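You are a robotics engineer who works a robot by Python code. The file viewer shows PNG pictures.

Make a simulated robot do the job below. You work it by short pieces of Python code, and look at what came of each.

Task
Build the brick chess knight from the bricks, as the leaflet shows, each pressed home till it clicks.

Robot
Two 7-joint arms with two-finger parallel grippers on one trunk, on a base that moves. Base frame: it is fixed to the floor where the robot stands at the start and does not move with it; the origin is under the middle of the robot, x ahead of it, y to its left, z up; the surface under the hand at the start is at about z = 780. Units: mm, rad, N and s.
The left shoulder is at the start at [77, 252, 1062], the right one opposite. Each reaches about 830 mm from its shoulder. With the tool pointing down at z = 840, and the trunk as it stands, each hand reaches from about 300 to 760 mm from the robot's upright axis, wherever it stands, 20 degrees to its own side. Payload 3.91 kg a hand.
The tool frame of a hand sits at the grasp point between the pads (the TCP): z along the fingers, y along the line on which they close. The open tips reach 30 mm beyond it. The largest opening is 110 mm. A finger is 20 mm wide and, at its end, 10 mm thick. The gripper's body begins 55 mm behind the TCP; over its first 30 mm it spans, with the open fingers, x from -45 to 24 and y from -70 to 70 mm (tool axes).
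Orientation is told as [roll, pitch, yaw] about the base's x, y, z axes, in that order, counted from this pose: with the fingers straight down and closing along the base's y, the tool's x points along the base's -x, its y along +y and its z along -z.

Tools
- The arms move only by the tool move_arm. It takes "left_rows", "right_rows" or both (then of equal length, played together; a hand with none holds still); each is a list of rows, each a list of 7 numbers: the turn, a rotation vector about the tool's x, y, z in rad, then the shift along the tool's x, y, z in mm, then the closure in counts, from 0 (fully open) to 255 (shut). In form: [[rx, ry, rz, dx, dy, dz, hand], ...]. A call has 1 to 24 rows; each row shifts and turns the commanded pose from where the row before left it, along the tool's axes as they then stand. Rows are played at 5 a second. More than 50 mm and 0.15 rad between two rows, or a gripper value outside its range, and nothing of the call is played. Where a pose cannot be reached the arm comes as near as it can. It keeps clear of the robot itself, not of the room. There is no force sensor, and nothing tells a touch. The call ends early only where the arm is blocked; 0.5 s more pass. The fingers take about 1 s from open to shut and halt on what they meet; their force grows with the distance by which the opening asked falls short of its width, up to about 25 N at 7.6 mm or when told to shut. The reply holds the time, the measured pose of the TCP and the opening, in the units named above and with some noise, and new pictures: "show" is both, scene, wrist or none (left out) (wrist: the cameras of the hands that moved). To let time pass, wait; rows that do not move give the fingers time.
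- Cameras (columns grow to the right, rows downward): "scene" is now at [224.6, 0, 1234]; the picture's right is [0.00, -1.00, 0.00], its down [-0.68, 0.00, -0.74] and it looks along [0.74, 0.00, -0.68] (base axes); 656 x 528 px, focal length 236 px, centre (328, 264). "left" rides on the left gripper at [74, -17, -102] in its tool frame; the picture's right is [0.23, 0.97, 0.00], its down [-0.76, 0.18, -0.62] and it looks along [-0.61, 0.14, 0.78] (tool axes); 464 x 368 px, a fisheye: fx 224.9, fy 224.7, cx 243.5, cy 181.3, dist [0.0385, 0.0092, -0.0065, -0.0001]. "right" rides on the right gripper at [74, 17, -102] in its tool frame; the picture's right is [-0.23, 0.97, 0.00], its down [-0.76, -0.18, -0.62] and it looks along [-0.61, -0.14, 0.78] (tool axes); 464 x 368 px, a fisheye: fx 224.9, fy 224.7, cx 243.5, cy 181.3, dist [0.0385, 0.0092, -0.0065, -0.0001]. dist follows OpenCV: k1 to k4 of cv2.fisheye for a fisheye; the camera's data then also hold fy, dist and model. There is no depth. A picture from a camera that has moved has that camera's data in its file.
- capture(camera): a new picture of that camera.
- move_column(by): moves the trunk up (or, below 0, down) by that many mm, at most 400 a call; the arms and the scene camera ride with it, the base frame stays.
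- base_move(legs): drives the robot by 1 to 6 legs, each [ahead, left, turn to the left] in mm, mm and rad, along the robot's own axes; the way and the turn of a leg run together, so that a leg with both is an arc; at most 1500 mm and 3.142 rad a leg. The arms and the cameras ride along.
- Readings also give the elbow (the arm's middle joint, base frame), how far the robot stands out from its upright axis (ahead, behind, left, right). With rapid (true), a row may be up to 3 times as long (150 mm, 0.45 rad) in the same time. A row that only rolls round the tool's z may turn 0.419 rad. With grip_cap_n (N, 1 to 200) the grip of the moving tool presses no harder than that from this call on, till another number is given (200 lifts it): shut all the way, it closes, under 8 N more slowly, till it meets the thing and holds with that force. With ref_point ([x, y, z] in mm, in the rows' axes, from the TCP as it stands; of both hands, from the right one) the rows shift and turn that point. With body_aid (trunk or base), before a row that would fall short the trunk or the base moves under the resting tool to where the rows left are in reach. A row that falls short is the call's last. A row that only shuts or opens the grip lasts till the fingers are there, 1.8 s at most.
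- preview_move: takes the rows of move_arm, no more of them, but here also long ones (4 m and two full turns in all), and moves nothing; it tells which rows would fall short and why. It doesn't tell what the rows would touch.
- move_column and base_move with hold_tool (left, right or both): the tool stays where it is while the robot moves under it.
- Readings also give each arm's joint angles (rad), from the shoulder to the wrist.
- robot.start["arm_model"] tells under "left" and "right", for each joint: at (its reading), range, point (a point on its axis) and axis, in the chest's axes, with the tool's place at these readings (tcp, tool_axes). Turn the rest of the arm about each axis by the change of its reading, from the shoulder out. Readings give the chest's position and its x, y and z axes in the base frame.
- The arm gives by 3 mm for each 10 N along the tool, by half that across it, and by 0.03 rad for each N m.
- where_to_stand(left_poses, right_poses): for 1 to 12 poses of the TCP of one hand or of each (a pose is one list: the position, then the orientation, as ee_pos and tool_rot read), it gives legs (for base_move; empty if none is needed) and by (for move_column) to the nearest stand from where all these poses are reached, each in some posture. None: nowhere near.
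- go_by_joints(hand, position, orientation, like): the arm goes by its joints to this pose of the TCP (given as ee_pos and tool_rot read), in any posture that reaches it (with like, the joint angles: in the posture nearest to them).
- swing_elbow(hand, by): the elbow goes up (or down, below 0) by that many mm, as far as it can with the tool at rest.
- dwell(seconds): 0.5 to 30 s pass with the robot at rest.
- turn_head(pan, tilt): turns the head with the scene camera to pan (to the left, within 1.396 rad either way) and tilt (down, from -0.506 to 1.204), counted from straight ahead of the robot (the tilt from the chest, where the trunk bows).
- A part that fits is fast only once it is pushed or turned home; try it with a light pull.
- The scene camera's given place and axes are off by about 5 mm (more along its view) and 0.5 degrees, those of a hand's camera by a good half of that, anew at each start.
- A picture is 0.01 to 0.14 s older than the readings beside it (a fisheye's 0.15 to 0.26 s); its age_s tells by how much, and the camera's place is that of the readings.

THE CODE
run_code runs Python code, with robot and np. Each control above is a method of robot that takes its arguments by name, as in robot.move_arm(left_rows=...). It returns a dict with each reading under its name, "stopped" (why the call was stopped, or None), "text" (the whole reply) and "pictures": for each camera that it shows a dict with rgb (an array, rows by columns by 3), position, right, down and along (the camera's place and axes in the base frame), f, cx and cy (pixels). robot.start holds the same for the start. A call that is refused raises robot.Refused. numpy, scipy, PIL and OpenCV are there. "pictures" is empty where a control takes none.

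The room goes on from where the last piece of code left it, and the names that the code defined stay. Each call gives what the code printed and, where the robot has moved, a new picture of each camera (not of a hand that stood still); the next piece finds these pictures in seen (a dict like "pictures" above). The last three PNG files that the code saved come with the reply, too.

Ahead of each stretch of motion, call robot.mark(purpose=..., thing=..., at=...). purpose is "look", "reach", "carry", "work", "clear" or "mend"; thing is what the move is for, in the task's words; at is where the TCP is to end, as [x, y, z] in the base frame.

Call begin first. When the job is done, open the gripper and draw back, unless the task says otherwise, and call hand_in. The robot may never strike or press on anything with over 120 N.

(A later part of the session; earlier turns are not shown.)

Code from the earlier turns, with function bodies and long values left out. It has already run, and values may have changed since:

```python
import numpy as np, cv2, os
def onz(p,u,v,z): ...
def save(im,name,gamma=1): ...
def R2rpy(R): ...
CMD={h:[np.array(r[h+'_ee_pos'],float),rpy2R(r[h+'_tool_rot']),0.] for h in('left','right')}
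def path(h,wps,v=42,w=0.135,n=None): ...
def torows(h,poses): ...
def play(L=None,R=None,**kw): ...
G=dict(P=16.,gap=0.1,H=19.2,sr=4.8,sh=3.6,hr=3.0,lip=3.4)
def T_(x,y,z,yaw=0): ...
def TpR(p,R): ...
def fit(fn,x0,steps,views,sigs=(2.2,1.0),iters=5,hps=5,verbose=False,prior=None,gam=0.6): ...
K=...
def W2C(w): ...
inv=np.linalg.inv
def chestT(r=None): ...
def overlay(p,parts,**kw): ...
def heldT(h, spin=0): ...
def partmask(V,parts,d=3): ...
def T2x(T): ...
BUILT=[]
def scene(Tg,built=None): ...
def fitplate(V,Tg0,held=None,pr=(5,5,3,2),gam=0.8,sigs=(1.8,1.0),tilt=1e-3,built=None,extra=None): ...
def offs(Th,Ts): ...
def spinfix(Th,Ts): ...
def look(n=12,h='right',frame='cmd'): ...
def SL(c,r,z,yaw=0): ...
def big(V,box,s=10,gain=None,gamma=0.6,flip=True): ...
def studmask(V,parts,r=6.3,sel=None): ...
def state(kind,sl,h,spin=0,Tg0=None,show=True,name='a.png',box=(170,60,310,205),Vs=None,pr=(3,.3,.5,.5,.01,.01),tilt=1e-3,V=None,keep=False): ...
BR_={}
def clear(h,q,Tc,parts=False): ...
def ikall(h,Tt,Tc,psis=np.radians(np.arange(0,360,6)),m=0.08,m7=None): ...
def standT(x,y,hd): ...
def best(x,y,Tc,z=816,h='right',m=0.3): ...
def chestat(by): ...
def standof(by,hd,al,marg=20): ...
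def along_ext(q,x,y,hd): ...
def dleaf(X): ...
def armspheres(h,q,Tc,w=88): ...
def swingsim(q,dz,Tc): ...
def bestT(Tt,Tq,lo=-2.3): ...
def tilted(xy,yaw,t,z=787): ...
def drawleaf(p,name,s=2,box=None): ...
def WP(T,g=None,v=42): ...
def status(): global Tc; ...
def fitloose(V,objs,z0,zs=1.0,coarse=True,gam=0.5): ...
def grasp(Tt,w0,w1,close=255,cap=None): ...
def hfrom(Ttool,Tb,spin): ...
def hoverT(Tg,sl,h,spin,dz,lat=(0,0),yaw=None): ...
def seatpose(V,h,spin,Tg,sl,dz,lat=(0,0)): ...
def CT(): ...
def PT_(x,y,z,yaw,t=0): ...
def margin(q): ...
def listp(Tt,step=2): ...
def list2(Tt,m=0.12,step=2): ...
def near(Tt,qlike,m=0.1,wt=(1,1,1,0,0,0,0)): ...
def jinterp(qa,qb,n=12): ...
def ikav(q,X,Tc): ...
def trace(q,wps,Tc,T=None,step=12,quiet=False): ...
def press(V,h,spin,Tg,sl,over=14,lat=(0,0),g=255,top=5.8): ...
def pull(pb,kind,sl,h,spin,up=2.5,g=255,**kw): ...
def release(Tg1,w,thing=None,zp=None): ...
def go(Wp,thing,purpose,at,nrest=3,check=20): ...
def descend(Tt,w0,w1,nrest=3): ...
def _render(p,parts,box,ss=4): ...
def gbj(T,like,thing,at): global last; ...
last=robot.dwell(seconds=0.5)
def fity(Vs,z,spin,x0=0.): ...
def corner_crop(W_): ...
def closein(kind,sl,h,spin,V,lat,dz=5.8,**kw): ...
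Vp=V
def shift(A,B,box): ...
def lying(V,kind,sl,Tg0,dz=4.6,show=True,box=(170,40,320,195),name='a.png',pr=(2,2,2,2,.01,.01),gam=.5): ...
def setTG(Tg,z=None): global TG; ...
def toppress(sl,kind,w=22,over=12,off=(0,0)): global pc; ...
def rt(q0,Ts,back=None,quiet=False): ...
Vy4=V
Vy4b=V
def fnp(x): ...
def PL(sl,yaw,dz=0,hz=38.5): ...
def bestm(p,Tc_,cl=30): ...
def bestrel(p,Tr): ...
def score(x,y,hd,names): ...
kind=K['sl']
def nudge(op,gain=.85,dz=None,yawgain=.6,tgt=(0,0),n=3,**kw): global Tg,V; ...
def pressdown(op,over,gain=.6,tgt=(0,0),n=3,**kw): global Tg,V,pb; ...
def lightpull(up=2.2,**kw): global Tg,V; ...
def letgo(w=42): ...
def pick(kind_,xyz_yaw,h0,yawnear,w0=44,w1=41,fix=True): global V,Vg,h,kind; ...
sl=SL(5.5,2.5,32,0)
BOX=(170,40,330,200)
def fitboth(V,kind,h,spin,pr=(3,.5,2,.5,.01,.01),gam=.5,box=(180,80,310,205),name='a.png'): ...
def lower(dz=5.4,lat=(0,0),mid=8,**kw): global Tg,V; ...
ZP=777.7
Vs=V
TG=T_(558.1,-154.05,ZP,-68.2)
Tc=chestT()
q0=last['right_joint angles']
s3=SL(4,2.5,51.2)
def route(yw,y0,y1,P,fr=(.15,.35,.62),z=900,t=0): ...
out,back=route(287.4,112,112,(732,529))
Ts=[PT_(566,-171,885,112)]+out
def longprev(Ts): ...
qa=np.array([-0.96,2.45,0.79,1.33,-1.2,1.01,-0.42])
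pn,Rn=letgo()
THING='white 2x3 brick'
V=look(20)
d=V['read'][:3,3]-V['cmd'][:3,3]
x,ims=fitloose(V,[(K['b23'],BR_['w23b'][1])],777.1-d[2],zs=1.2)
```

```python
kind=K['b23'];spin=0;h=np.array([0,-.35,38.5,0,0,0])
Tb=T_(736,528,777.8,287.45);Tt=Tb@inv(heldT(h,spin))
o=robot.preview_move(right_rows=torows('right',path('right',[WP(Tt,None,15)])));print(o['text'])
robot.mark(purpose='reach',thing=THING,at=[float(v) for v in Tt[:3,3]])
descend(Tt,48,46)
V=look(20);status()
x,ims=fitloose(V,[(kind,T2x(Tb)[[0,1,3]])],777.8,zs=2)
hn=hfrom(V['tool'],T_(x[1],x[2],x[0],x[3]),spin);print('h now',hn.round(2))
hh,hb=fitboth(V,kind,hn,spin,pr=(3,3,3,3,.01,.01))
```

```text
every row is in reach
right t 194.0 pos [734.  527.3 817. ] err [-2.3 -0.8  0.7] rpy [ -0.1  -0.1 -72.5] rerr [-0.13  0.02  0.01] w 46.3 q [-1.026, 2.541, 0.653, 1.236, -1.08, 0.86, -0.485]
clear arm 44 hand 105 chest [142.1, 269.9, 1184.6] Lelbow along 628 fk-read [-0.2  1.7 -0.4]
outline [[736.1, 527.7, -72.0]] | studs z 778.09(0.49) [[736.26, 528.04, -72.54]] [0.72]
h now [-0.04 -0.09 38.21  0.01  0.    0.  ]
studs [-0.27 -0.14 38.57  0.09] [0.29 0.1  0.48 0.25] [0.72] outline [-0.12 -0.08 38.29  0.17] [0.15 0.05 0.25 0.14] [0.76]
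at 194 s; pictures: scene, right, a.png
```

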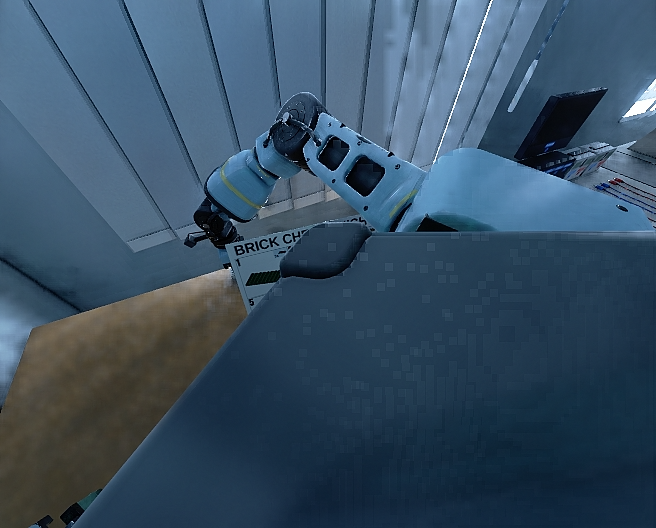

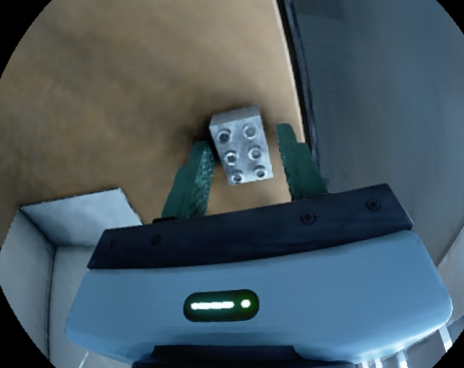

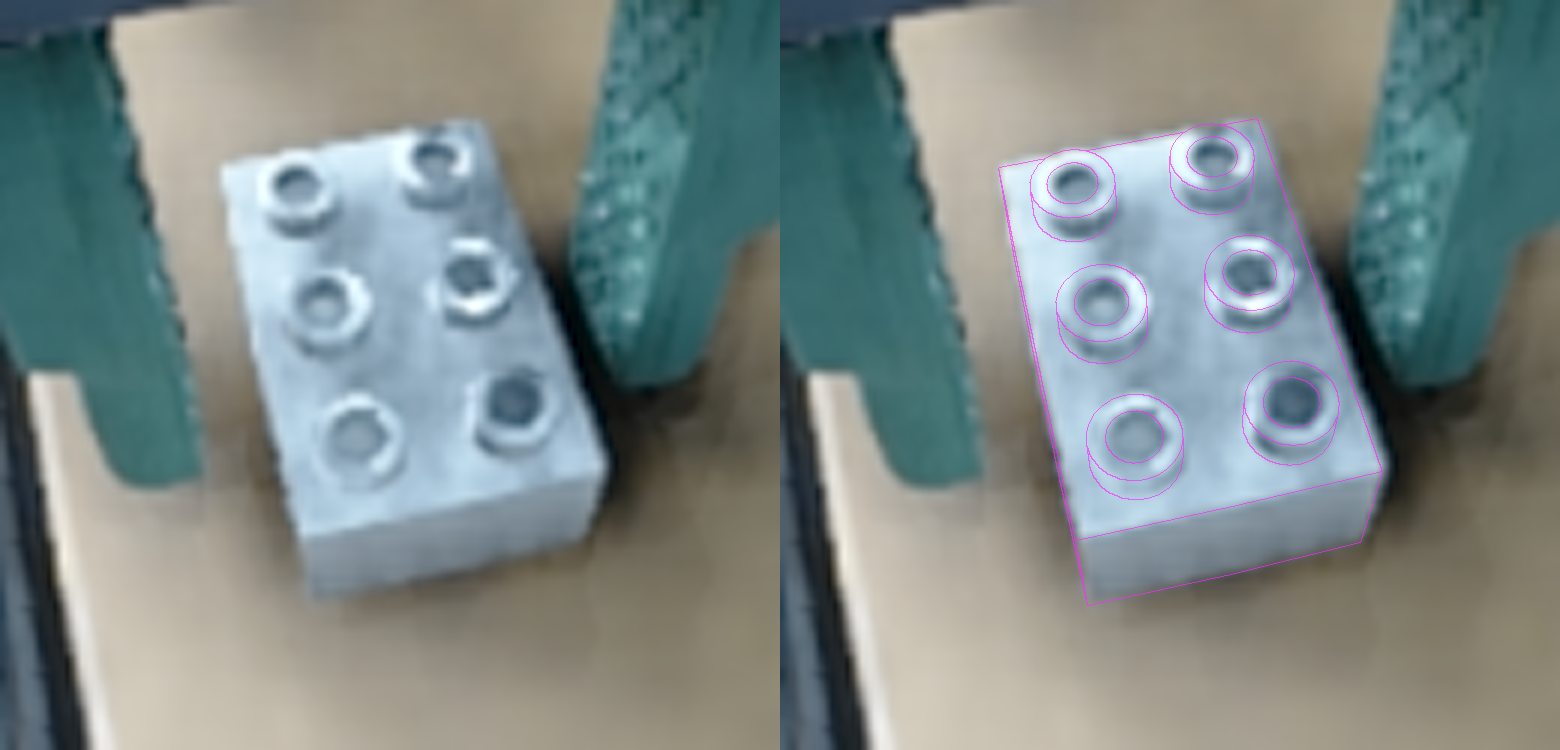

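```python
C=CT();play(R=[(C[:3,3],C[:3,:3],255)]*3)
V=Vg=look(20)
hh,hb=fitboth(V,kind,np.array([-.15,-.35,38.35,0,0,0]),spin,pr=(3,.5,.5,.5,.01,.01))
h=np.array([hb[0],-.35,38.35,0,0,0]);sl=s3
robot.mark(purpose='carry',thing=THING,at=[float(v) for v in hoverT(TG,sl,h,spin,0,yaw=112)[:3,3]])
play(R=path('right',[(C[:3,3]+[0,0,62],C[:3,:3],255,24)]));status()
qa=np.array(last['right_joint angles'])
Tm=PT_(760,-70,925,135);qb=near(Tm,np.r_[0.25,2.25,-1.45,0,0,0,0]);print(qb.round(2));jinterp(qa,qb)
Th_=hoverT(TG,sl,h,spin,12,yaw=112)
trace(qb,[T_(0,0,30)@Th_,Th_],Tc)
```

```text
right t 195.2 pos [734.4 527.3 817. ] err [-1.9 -0.8  0.7] rpy [ -0.1  -0.1 -72.5] rerr [-0.13  0.02  0.01] w 30.4 q [-1.028, 2.541, 0.653, 1.234, -1.08, 0.862, -0.487]
studs [-0.04  0.04 38.06  0.22] [0.22 0.09 0.34 0.22] [0.74] outline [-0.26 -0.03 38.31 -0.07] [0.14 0.06 0.22 0.15] [0.72]
right t 196.3 pos [736.3 525.4 879.1] err [-0.  -2.7  0.8] rpy [ -0.1  -0.1 -72.5] rerr [-0.13  0.02  0.01] w 30.4 q [-0.878, 2.489, 0.654, 1.335, -1.091, 0.956, -0.463]
clear arm 72 hand 103 chest [142.2, 269.8, 1184.1] Lelbow along 628 fk-read [-1.1  1.  -0.7]
[ 0.23  2.28 -1.45  1.75  0.14  0.52  0.16]
[[735 759 782 803 821 834 842 844 840 830 813 790 760]
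 [526 485 440 393 342 290 237 183 129  76  25 -24 -70]
 [878 882 887 894 902 911 919 926 931 934 934 931 925]
 [  0  22  43  62  78  90  96  97  91  79  59  33   0]
 [ 72  84  95 106 114 120 121 119 112  88  74  75  87]
 [  0   2   4   6   6   6   6   5   4   3   2   1   0]]
  to [ 555. -147.  909.] arm 95 hand 75 j2 0.16 err 0.000 dq 0.08 [ 0.7   2.41 -2.13  2.14  0.38  0.24 -0.16] E [ 522.  -52. 1391.]
  to [ 555. -147.  879.] arm 177 hand 119 j2 0.19 err 0.000 dq 0.05 [ 0.79  2.34 -2.18  2.11  0.38  0.17 -0.17] E [ 527.  -72. 1367.]
at 196 s; pictures: scene, right, a.png
```

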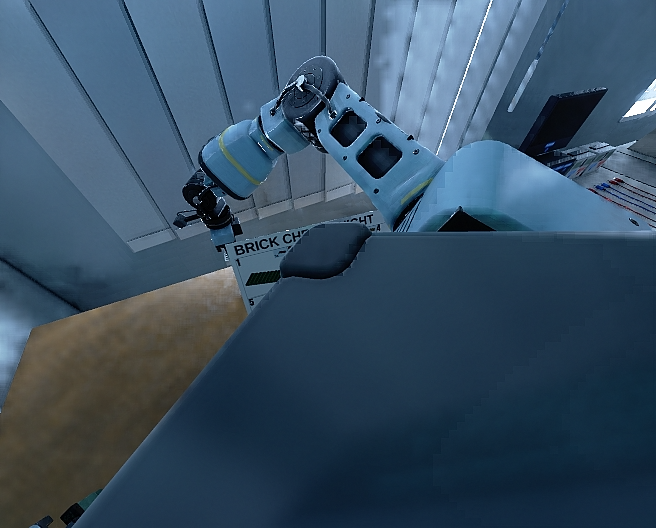

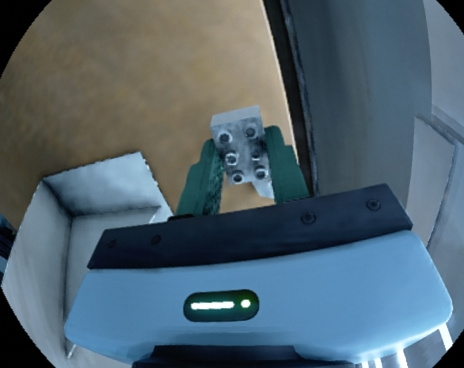

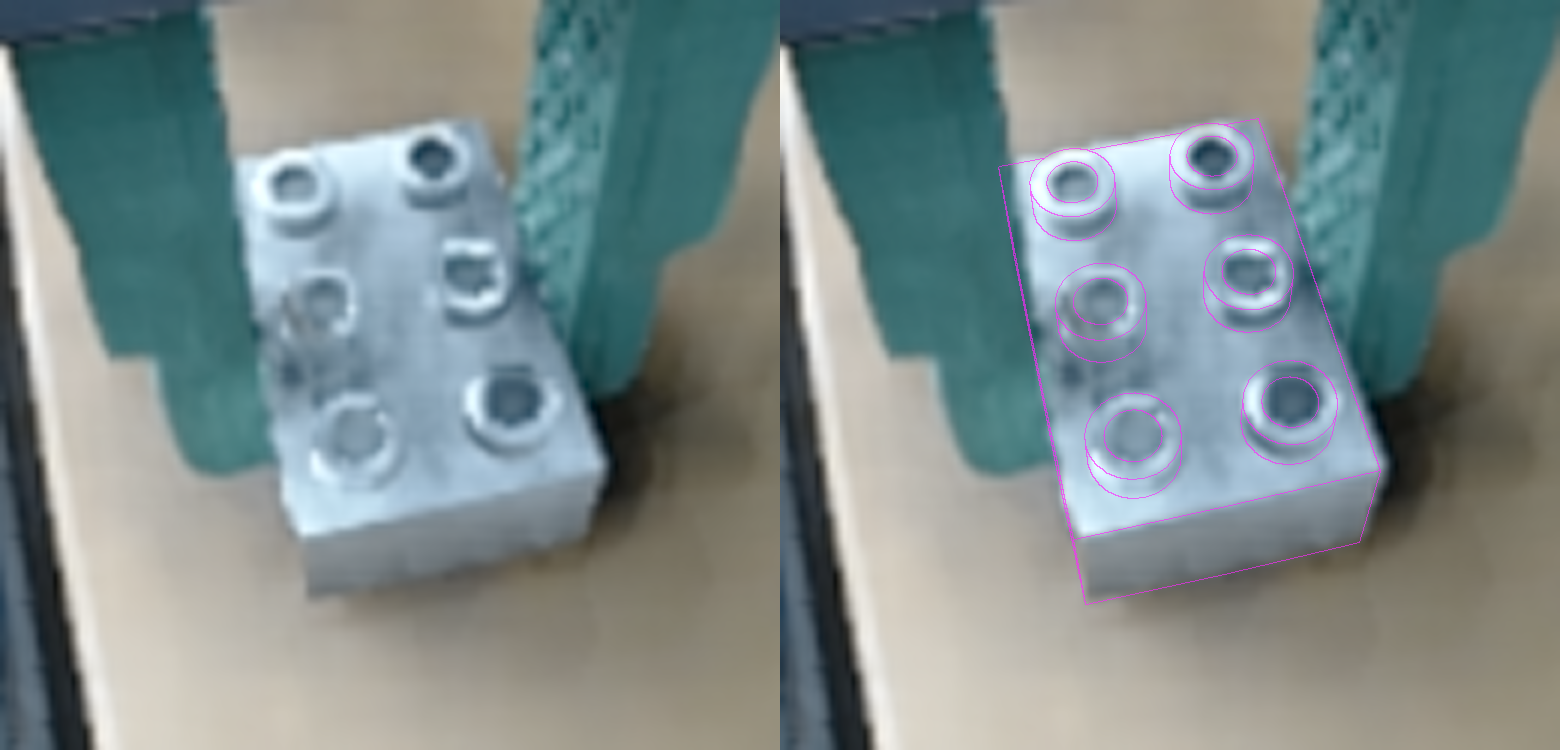

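```python
def gbj2(T,like):
    global last
    last=robot.go_by_joints(hand='right',position=[float(v) for v in T[:3,3]],orientation=[float(v) for v in R2rpy(T[:3,:3])],like=[float(v) for v in like])
    CMD['right'][0]=T[:3,3].copy();CMD['right'][1]=T[:3,:3].copy();print(last['t'],last['stopped'],last['right_ee_pos'],np.degrees(last['right_tool_rot']).round(1),last['right_joint angles'],last['right_gripper_width']);status()
gbj2(Tm,qb)
if not last['stopped']:
    ok=go([(T_(0,0,30)@Th_,255),(Th_,None,16)],THING,'carry',hoverT(TG,sl,h,spin,0,yaw=112)[:3,3])
    V=look(20)
    hh,hb=fitboth(V,kind,h,spin,pr=(3,.5,.4,.5,.01,.01),name='b.png')
    V,h_,Tg,op=state(kind,sl,hb,spin,keep=True,box=BOX,V=V)
```

```text
200.9 None [760.1, -70.9, 925.5] [ -0.1  -0.2 135. ] [0.253, 2.279, -1.461, 1.752, 0.126, 0.525, 0.173] 30.4
clear arm 97 hand 87 chest [143.4, 270.2, 1182.6] Lelbow along 631 fk-read [ 0.4  1.1 -0.5]
sim worst clear 75 margin 0.16 err 0.000 dq 0.09 q6min 0.17 [ 0.78  2.34 -2.18  2.11  0.41  0.17 -0.19]
right t 203.2 pos [ 554.6 -147.3  880. ] err [-0.3 -0.3  0.7] rpy [  0.2  -0.2 111.8] rerr [ 0.13  0.3  -0.02] w 30.4 q [0.808, 2.354, -2.178, 2.11, 0.234, 0.173, -0.026]
clear arm 177 hand 119 chest [143.5, 270.0, 1182.6] Lelbow along 631 fk-read [ 1.3 -0.1 -0.6]
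studs [-0.16 -0.42 38.2   0.3 ] [0.24 0.11 0.35 0.28] [0.5] outline [-0.8  -0.4  38.58  0.26] [0.11 0.08 0.24 0.18] [0.81]
held [-0.8  -0.4  38.58  0.26 -0.   -0.  ] None plate [ 559.22 -154.54  776.82  -67.98   -0.      0.  ] [0.69] 
  OFFSET (plate axes) [-1.41 -0.78 12.65  0.04] read-cmd [-0.3 -0.3  0.7]
at 203 s; pictures: scene, right, b.png, a.png
```

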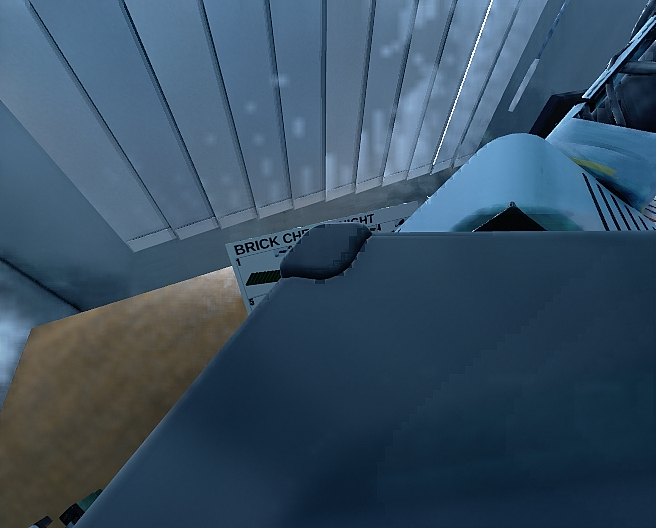

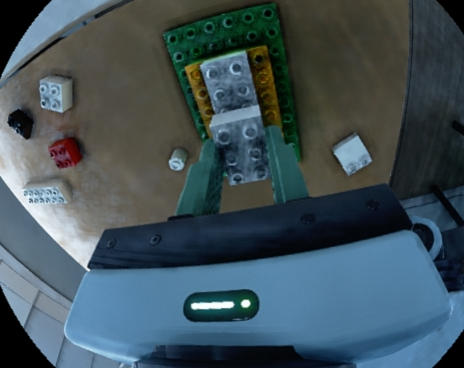

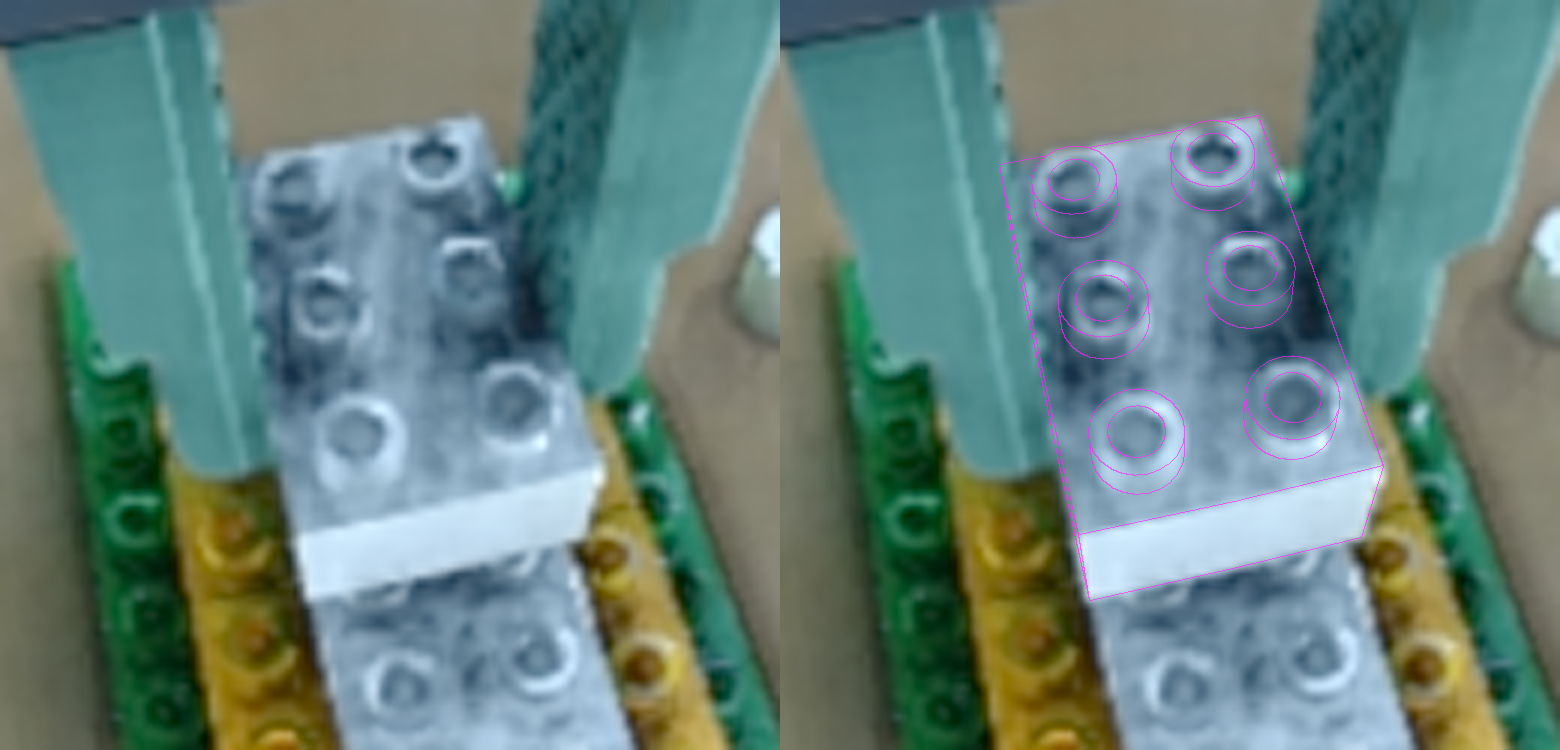

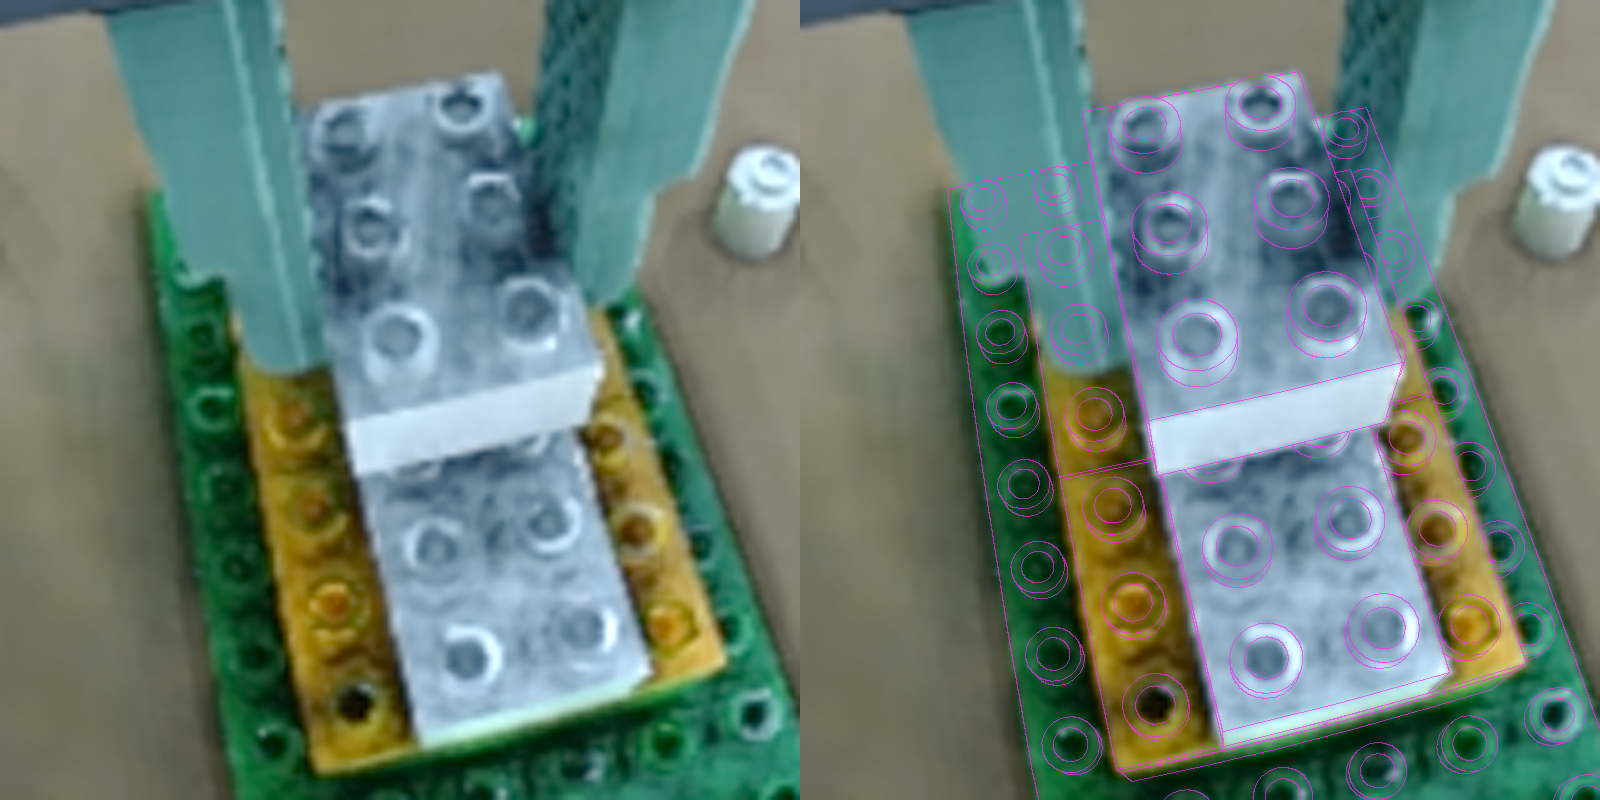

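```python
h=np.array([-0.48,-0.35,38.35,0.2,0,0])
def opof(V,Tg):
    H=V['tool']@heldT(h,spin);o=offs(H,spinfix(H,Tg@sl));return np.r_[(inv(Tg)@H)[:3,3]-sl[:3,3],o[3:]]
def fitall(V,Tg0,gam=2.2,tilt=.4,studs=False,sel=None,held=True,pr=(3,3,2,1.5)):
    H_=('H',kind,V['tool']@heldT(h,spin)) if held else None
    ex_=studmask(V,scene(Tg0),6.0) if studs else np.ones((368,464),np.float32)
    if sel: ex_=ex_*partmask(V,[p for p in scene(Tg0) if p[0] in sel],2)
    return fitplate(V,T_(*T2x(Tg0)),H_,pr=pr,gam=gam,sigs=(1.3,1.0),tilt=tilt,extra=ex_)
for kw in (dict(gam=.5,tilt=1e-3,studs=True),dict(gam=.5,tilt=.5,studs=True),dict(gam=2.2,tilt=1e-3),dict(gam=2.2,tilt=.5),dict(gam=1,tilt=.5),dict(gam=2.2,tilt=1e-3,sel=['w24'],pr=(3,3,.3,.2))):
    T_g,x,sd,q=fitall(V,Tg,**kw);print(kw,x.round(2),q,'OP',opof(V,T_g).round(2))
```

```text
{'gam': 0.5, 'tilt': 0.001, 'studs': True} [ 559.21 -154.54  776.87  -67.98   -0.      0.  ] [0.7] OP [-1.09 -0.82 12.83 -0.02 -0.    0.  ]
{'gam': 0.5, 'tilt': 0.5, 'studs': True} [ 559.16 -154.51  777.    -67.96   -0.01    0.18] [0.7] OP [-1.24 -0.79 12.67 -0.04 -0.01  0.18]
{'gam': 2.2, 'tilt': 0.001} [ 559.11 -154.46  776.21  -67.94    0.     -0.  ] [0.84] OP [-0.98 -0.75 13.49 -0.06  0.   -0.  ]
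{'gam': 2.2, 'tilt': 0.5} [ 559.23 -154.49  776.52  -67.96    0.18   -0.06] [0.84] OP [-0.99 -0.65 13.2  -0.04  0.18 -0.06]
{'gam': 1, 'tilt': 0.5} [ 559.12 -154.62  778.19  -67.92    0.22    0.32] [0.82] OP [-1.48 -0.45 11.46 -0.08  0.21  0.32]
{'gam': 2.2, 'tilt': 0.001, 'sel': ['w24'], 'pr': (3, 3, 0.3, 0.2)} [ 559.12 -154.6   776.74  -68.01    0.      0.  ] [0.81] OP [-1.11 -0.71 12.96  0.01  0.    0.  ]
at 203 s; pictures: none, as the robot has not moved
```

```python
def centre(op,tol=.4,nmax=3,tgt=(0,0)):
    n=0
    while (np.abs(op[:2]-tgt).max()>tol or abs(op[3])>.7) and n<nmax:
        op=nudge(op,gain=.88,dz=5.0,tgt=tgt);n+=1
    return op,np.abs(op[:2]-tgt).max()<=tol+.1
def seat(op,over,pull=True):
    global ZP,Vs
    ZP=Tg[2,3];Vs=V
    op=pressdown(op,over)
    if abs(op[2])<1.3 and pull: op=lightpull(name='b.png')
    return op
ZP=777.0;print(setTG(Tg))
op=lower(5.4)
op,ok=centre(op)
if ok: op=seat(op,12)
```

```text
[ 559.23 -154.6   777.    -67.98]
right t 204.3 pos [ 554.9 -147.6  872.4] err [-1.2  0.2  0.4] rpy [  0.2  -0.2 111.8] rerr [ 0.13  0.3  -0.03] w 30.4 q [0.829, 2.335, -2.192, 2.098, 0.236, 0.161, -0.028]
held [-0.48 -0.35 38.35  0.2   0.    0.  ] None plate [ 558.96 -154.34  777.9   -68.05   -0.      0.  ] [0.74] 
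  OFFSET (plate axes) [0.34 0.14 4.5  0.07] read-cmd [-1.2  0.2  0.4]
right t 206.2 pos [ 555.2 -147.6  866.1] err [-0.7  0.  10.6] rpy [  0.1   0.1 111.8] rerr [-0.07  0.03 -0.03] w 30.4 q [0.852, 2.321, -2.204, 2.089, 0.236, 0.147, -0.03]
held [-0.48 -0.35 38.35  0.2   0.    0.  ] None plate [ 558.98 -154.04  766.36  -68.01   -0.      0.  ] [0.75] 
  OFFSET (plate axes) [ 0.41 -0.07 -0.46  0.03] read-cmd [-0.7  0.  10.6]
studs [ 0.38 -0.21 37.46  0.5 ] [0.39 0.12 0.7  0.29] [0.58] outline [-1.29 -0.47 39.37  0.45] [0.17 0.09 0.36 0.21] [0.75]
w 30.4
held [-0.48 -0.35 38.35  0.2   0.    0.  ] None plate [ 558.99 -154.07  780.18  -67.97   -0.      0.  ] [0.72] 
  OFFSET (plate axes) [ 0.38 -0.06 -0.07 -0.01] read-cmd [ 0.4 -0.6  0.5]
build lifted by 2.3
at 208 s; pictures: scene, right, a.png, b.png
```

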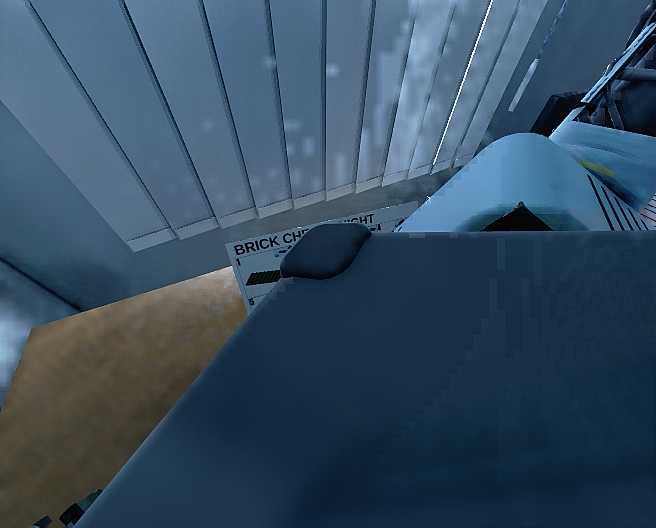

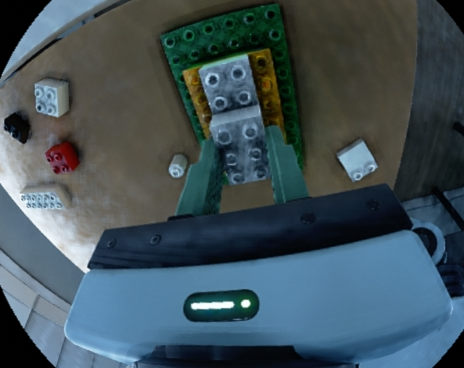

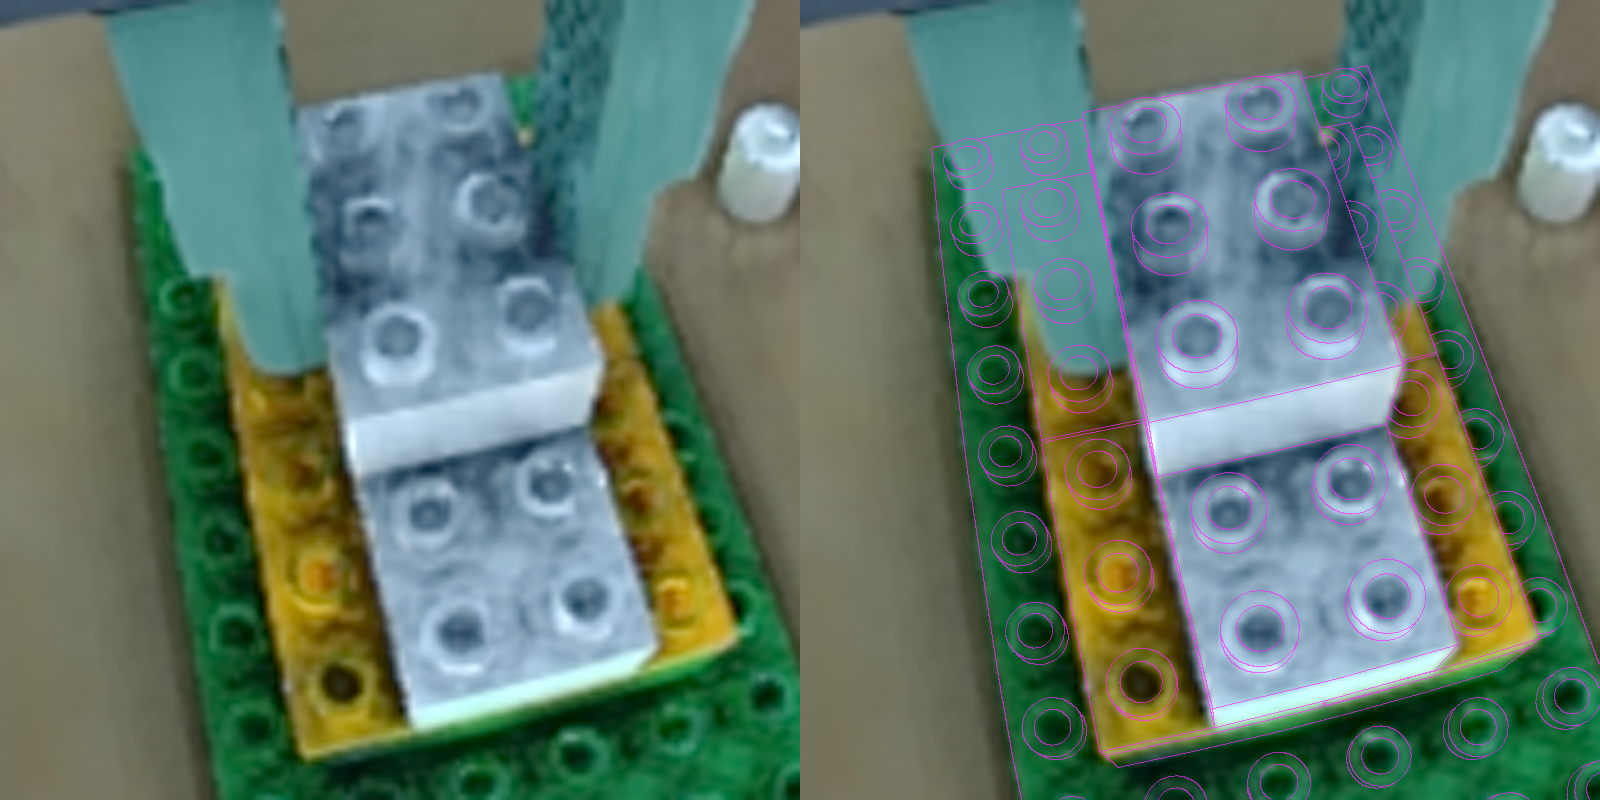

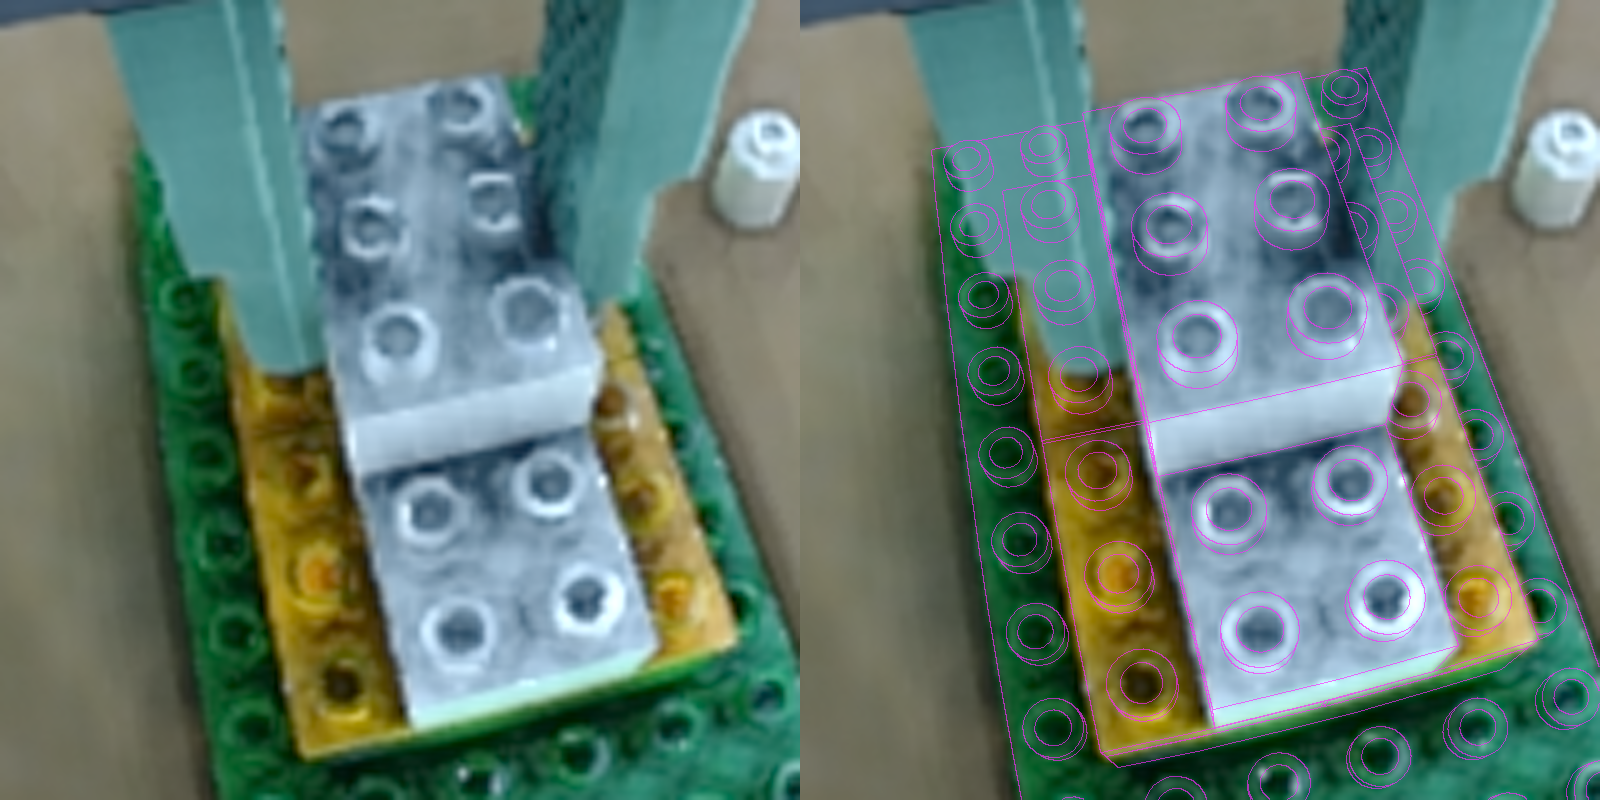

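```python
BUILT.append(('w23b',kind,sl.copy()));TG=T_(559.0,-154.1,ZP,-68.0)
def findloose(V,kind_,xy,yaws,z=777.6):
    o=[]
    for yw in yaws:
        x0=np.r_[xy,yw]
        x,sd,q=fit(lambda x:[(V,[('o',kind_,T_(x[0],x[1],z,x[2]))])],x0,[.4,.4,1],[dict(mask=V['mask'])],sigs=(3,1.8,1.0),iters=6,prior=(x0,[20,20,40]),gam=1.5)
        o.append((q[0],x))
    o.sort(key=lambda a:-a[0]);print([(a,b.round(1).tolist()) for a,b in o[:3]]);x=o[0][1]
    return x,overlay(V,[('o',kind_,T_(x[0],x[1],z,x[2]))],s=8)
p_=onz(V,356,160,790);print(p_)
x,im1=findloose(V,K['sl'],p_[:2],range(0,360,45));BR_['ws2']=(K['sl'],x)
p_=onz(Vp,0,0,790)
save(im1,'a.png')
Tc=chestT();q0=last['right_joint angles']
s4=SL(6.5,2.5,51.2,0)
out,back=route(210,112,292,(766.6,445),z=915)
q=rt(q0,[PT_(556,-147,905,112)]+out,back+[PL(s4,292,45),PL(s4,292)])
```

```text
[ 431.64033967 -121.84900799  790.        ]
[(0.96, [429.3, -120.9, -40.6]), (0.96, [429.2, -120.9, 319.6]), (0.95, [428.8, -120.5, 318.6])]
  to [ 556. -147.  905.] arm 180 hand 121 j2 0.16 err 0.000 dq 0.06 [ 0.73  2.41 -2.13  2.14  0.29  0.22 -0.08] E [ 519.  -58. 1388.]
  to [760. -70. 915.] arm 91 hand 80 j2 0.17 err 0.000 dq 0.04 [ 0.17  2.26 -1.44  1.75  0.25  0.51  0.23] E [ 621.   38. 1359.]
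  to [840.  80. 915.] arm 70 hand 66 j2 0.22 err 0.000 dq 0.04 [-0.18  2.34 -0.92  1.62  0.13  0.58  0.35] E [ 651.  122. 1345.]
  to [820. 270. 915.] arm 95 hand 80 j2 0.16 err 0.000 dq 0.07 [-0.28  2.4  -0.37  1.66 -0.48  0.6   0.75] E [ 653.  166. 1343.]
  to [767. 445. 868.] arm 78 hand 118 j2 0.16 err 0.000 dq 0.06 [-0.72  2.4   0.36  1.48 -0.98  0.79  0.75] E [ 676.  232. 1262.]
  to [767. 445. 816.] arm 56 hand 111 j2 0.16 err 0.000 dq 0.04 [-0.88  2.4   0.43  1.4  -1.04  0.74  0.76] E [ 681.  243. 1223.]
  to [767. 445. 868.] arm 61 hand 114 j2 0.17 err 0.000 dq 0.04 [-0.73  2.37  0.41  1.48 -1.04  0.82  0.78] E [ 679.  225. 1256.]
  to [820. 270. 925.] arm 79 hand 100 j2 0.23 err 0.000 dq 0.08 [-0.08  1.84  0.05  1.66 -1.35  1.12  0.05] E [ 670.   32. 1243.]
  to [840.  80. 925.] arm 74 hand 67 j2 0.55 err 0.000 dq 0.14 [ 0.68  2.01 -1.03  1.62 -1.07  0.9  -0.87] E [ 617.  -35. 1294.]
  to [760. -70. 925.] arm 74 hand 46 j2 0.31 err 0.000 dq 0.05 [ 1.    2.26 -1.6   1.75 -0.95  0.74 -1.53] E [ 539.  -91. 1330.]
  to [ 571. -184.  913.] arm 97 hand 37 j2 0.09 err 0.000 dq 0.11 [ 0.92  2.48 -2.17  2.   -0.33  0.35 -2.68] E [ 478.  -89. 1381.]
  to [ 571. -184.  868.] arm 198 hand 130 j2 0.12 err 0.000 dq 0.04 [ 1.01  2.37 -2.25  1.95 -0.34  0.26 -2.67] E [ 497. -106. 1347.]
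  => out [55.95  0.16  0.    0.07  0.18] back [36.57  0.09  0.    0.14  0.26] [ 1.01  2.37 -2.25  1.95 -0.34  0.26 -2.67]
at 208 s; pictures: a.png
```

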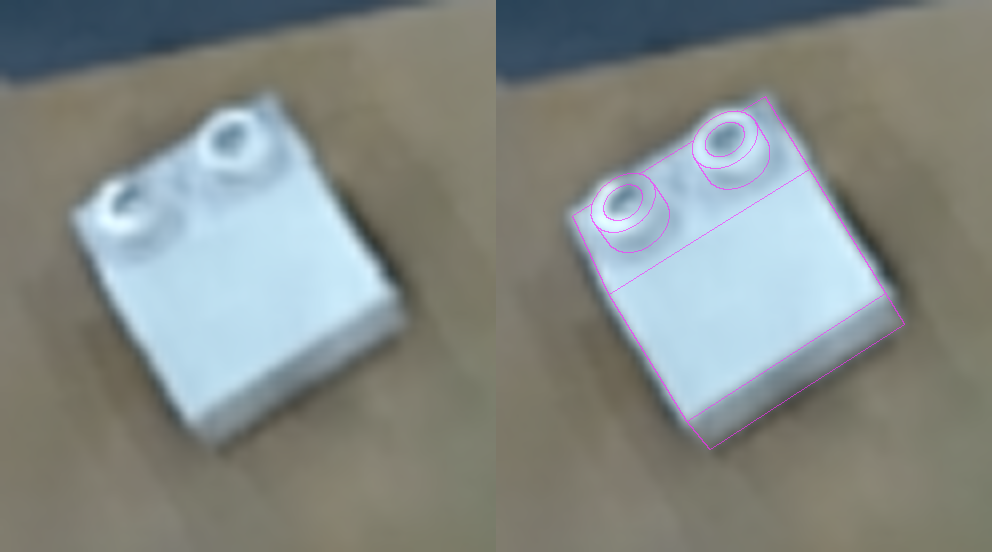

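```python
pn,Rn=letgo()
THING='white 2x2 slope'
out,back=route(210,112,292,(766.6,445),z=912)
ok=go([(TpR(pn+[0,0,35],Rn),W2C(44),20),(out[0],W2C(48)),(out[1],None),(out[2],None),(PT_(766.6,445,864,210),None)],THING,'reach',[766.6,445,816])
V=look(20);d=V['read'][:3,3]-V['cmd'][:3,3]
x,ims=fitloose(V,[(K['sl'],BR_['ws3'][1])],777.1-d[2],zs=1.2)
def fitout(V,kind_,x0,zs=1.2):
    x0=np.array(x0,float)
    x,sd,q=fit(lambda x:[(V,[('o',kind_,T_(*x))])],x0,[.3,.3,.8,.7],[dict(mask=V['mask'])],sigs=(2.5,1.5,1.0),iters=6,prior=(x0,[15,15,zs,.01 if kind_[0]=='r' else 20]),gam=2.2)
    print('linear outline',x.round(2),sd.round(2),q);return x
xo=fitout(V,K['sl'],[x[1],x[2],777.1-d[2],x[3]])
save(overlay(V,[('o',K['sl'],T_(*xo))],s=8),'a.png')
```

```text
sim worst clear 67 margin 0.16 err 0.000 dq 0.07 q6min 0.18 [-0.73  2.4   0.36  1.47 -0.99  0.79  0.75]
right t 213.9 pos [767.5 444.2 865.4] err [ 0.9 -0.8  1.4] rpy [  -0.1    0.4 -150.2] rerr [ 0.25 -0.32 -0.17] w 46.3 q [-0.714, 2.388, 0.365, 1.489, -1.012, 0.787, 0.768]
clear arm 76 hand 124 chest [142.8, 271.1, 1182.2] Lelbow along 630 fk-read [-0.7  1.3 -0.3]
outline [[766.1, 444.7, -149.9]] | studs z 775.68(1.16) [[766.6, 445.09, -153.55]] [0.58]
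linear outline [ 765.81  444.56  774.24 -149.88] [0.16 0.05 0.39 0.21] [0.91]
at 214 s; pictures: scene, right, a.png
```

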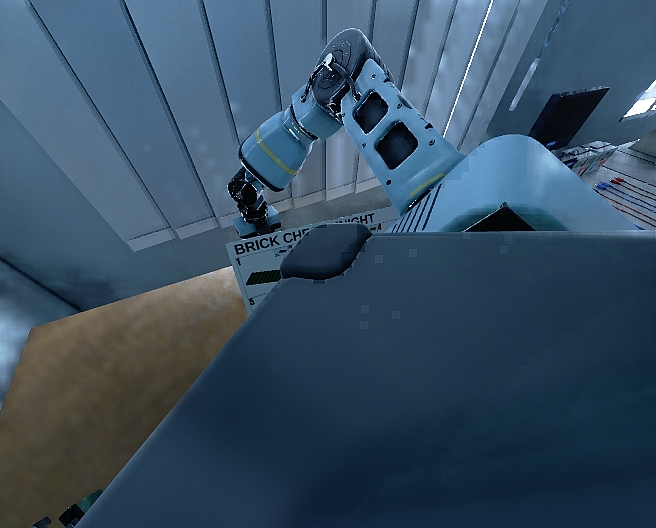

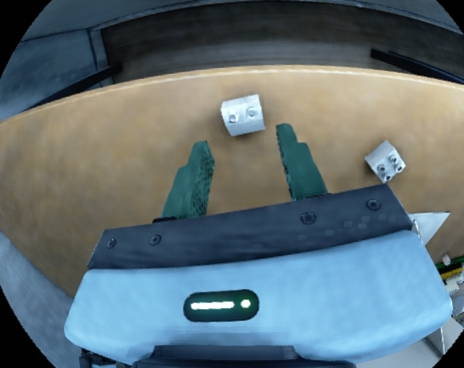

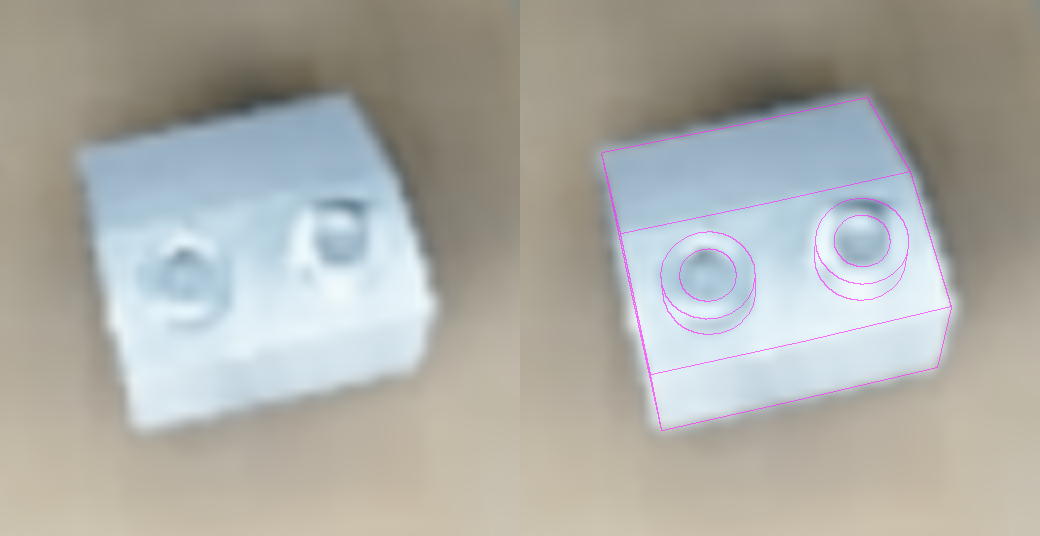

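```python
Vs3=V
xw=fitout(V,K['b22'],np.r_[BR_['w22b'][1][:2],776,BR_['w22b'][1][2]],zs=3)
views=[(Vs3,[766,444.6,776,-150]),(Vy4,[766.5,446,777.6,-150]),(Vy4b,[766.5,445,776.9,-150]),(Vs,[429.2,-120.9,777.9,-40.5])]
def fn(x):
    return [(W_,[('o',('s',2,2,19.2),T_(*x[4*i:4*i+4]))]) for i,(W_,_) in enumerate(views)]
import itertools
for lip,sx in itertools.product((5.4,6.4,7.5,8.5),(-.6,0,.6)):
    G['lip']=lip;G['sx']=sx;r_=[]
    for W_,x0 in views:
        x0=np.array(x0,float)
        x,sd,q=fit(lambda x:[(W_,[('o',K['sl'],T_(*x))])],x0,[.3,.3,.8,.7],[dict(mask=W_['mask'])],sigs=(1.3,1.0),prior=(x0,[5,5,5,5]),gam=2.2)
        r_.append((round(x[2]-x0[2],1),q[0]))
    print(lip,sx,[(float(a),b) for a,b in r_])
G['lip']=6.4;G['sx']=0.0
```

```text
linear outline [769.72 283.56 776.29 -21.52] [0.15 0.35 0.35 0.36] [0.85]
5.4 -0.6 [(1.2, 0.92), (-2.7, 0.92), (-1.1, 0.93), (-4.5, 0.96)]
5.4 0 [(0.7, 0.91), (-2.4, 0.93), (-1.1, 0.93), (-5.9, 0.96)]
5.4 0.6 [(1.6, 0.91), (-2.7, 0.93), (-1.7, 0.93), (-4.0, 0.96)]
6.4 -0.6 [(0.0, 0.92), (-1.5, 0.93), (-0.6, 0.93), (-4.6, 0.97)]
6.4 0 [(-0.8, 0.92), (-1.5, 0.93), (-0.7, 0.93), (-4.7, 0.97)]
6.4 0.6 [(-0.9, 0.91), (-1.9, 0.93), (-1.1, 0.93), (-4.4, 0.97)]
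7.5 -0.6 [(-0.8, 0.92), (-2.0, 0.93), (-1.1, 0.94), (-2.7, 0.97)]
7.5 0 [(-1.8, 0.91), (-1.8, 0.93), (-1.2, 0.94), (-2.6, 0.97)]
7.5 0.6 [(-2.0, 0.92), (-2.4, 0.93), (-1.3, 0.94), (-2.9, 0.97)]
8.5 -0.6 [(-1.6, 0.91), (-3.1, 0.93), (-1.8, 0.94), (-1.9, 0.97)]
8.5 0 [(-3.4, 0.92), (-3.0, 0.93), (-2.0, 0.94), (-1.5, 0.97)]
8.5 0.6 [(-3.1, 0.91), (-3.3, 0.94), (-2.2, 0.94), (-2.0, 0.97)]
at 214 s; pictures: none, as the robot has not moved
```

```python
G['lip']=6.8;G['sx']=-0.2
BR_['w22b']=(K['b22'],xw[[0,1,3]])
spin=0
hh,hb=pick(K['sl'],(766.3,444.8,776.1,-149.9),[-1.5,-.35,38.5,0,0,0],210,fix=False)
xw=fitout(V,K['b22'],np.r_[BR_['w22b'][1][:2],776,BR_['w22b'][1][2]],zs=3);print('h z by table',V['cmd'][2,3]-xw[2])
C=CT();sl=s4
robot.mark(purpose='carry',thing=THING,at=[float(v) for v in hoverT(TG,sl,h,spin,0)[:3,3]])
play(R=path('right',[(C[:3,3]+[0,0,62],C[:3,:3],255,24)]));status()
qa=np.array(last['right_joint angles'])
Tm=PT_(745,-110,925,283);qb=near(Tm,np.r_[0.75,2.25,-1.65,0,0,0,0]);print(qb.round(2));jinterp(qa,qb)
Th_=hoverT(TG,sl,h,spin,12,(5,0))
trace(qb,[T_(0,0,34)@Th_,Th_,hoverT(TG,sl,h,spin,0)],Tc)
```

```text
right t 215.2 pos [767.8 444.9 814.7] err [ 0.  -0.3  0.1] rpy [   0.1    0.3 -150.2] rerr [ 0.09 -0.28 -0.27] w 41.2 q [-0.86, 2.419, 0.389, 1.408, -0.998, 0.71, 0.75]
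right t 216.1 pos [767.8 444.9 814.7] err [ 0.  -0.3  0.1] rpy [   0.1    0.3 -150.2] rerr [ 0.09 -0.28 -0.27] w 30.6 q [-0.859, 2.419, 0.389, 1.41, -0.998, 0.71, 0.75]
clear arm 57 hand 111 chest [142.8, 271.2, 1182.2] Lelbow along 630 fk-read [-0.7  0.8  0.2]
studs [-2.01 -0.8  41.07  0.21] [0.64 0.2  1.14 0.43] [0.75] outline [-1.45 -0.65 39.37  0.16] [0.18 0.08 0.36 0.3 ] [0.83]
linear outline [771.29 282.89 776.5  -22.79] [0.13 0.34 0.26 0.44] [0.87]
h z by table 38.10294424475819
right t 217.2 pos [768.1 444.7 876.6] err [ 0.3 -0.5  0. ] rpy [   0.1    0.1 -150.2] rerr [ 0.01 -0.13 -0.33] w 30.6 q [-0.714, 2.375, 0.384, 1.484, -1.021, 0.819, 0.77]
clear arm 82 hand 124 chest [142.3, 269.2, 1185.0] Lelbow along 629 fk-read [ 0.3 -0.5 -0.9]
[ 0.74  2.27 -1.67  1.72 -0.51  0.59 -2.  ]
[[ 768  801  829  852  869  878  880  874  861  841  814  782  745]
 [ 444  403  358  310  258  204  150   96   44   -3  -46  -82 -110]
 [ 876  894  914  934  952  967  978  984  984  978  965  948  925]
 [   0   37   71  100  123  139  146  143  131  110   81   43    0]
 [  82   99  114  127  131  122  108   87   66   64   81   67   62]
 [   0    3    6    8   10   11   11   11   10    8    6    3    0]]
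  to [ 573. -187.  914.] arm 127 hand 61 j2 0.09 err 0.000 dq 0.10 [ 0.92  2.48 -2.17  1.98 -0.34  0.36 -2.68] E [ 478.  -91. 1381.]
  to [ 573. -187.  880.] arm 204 hand 136 j2 0.13 err 0.000 dq 0.04 [ 0.99  2.39 -2.23  1.95 -0.34  0.29 -2.67] E [ 492. -104. 1356.]
  to [ 571. -182.  868.] arm 197 hand 129 j2 0.19 err 0.000 dq 0.02 [ 1.    2.37 -2.25  1.96 -0.34  0.26 -2.66] E [ 497. -106. 1348.]
at 217 s; pictures: scene, right, a.png
```

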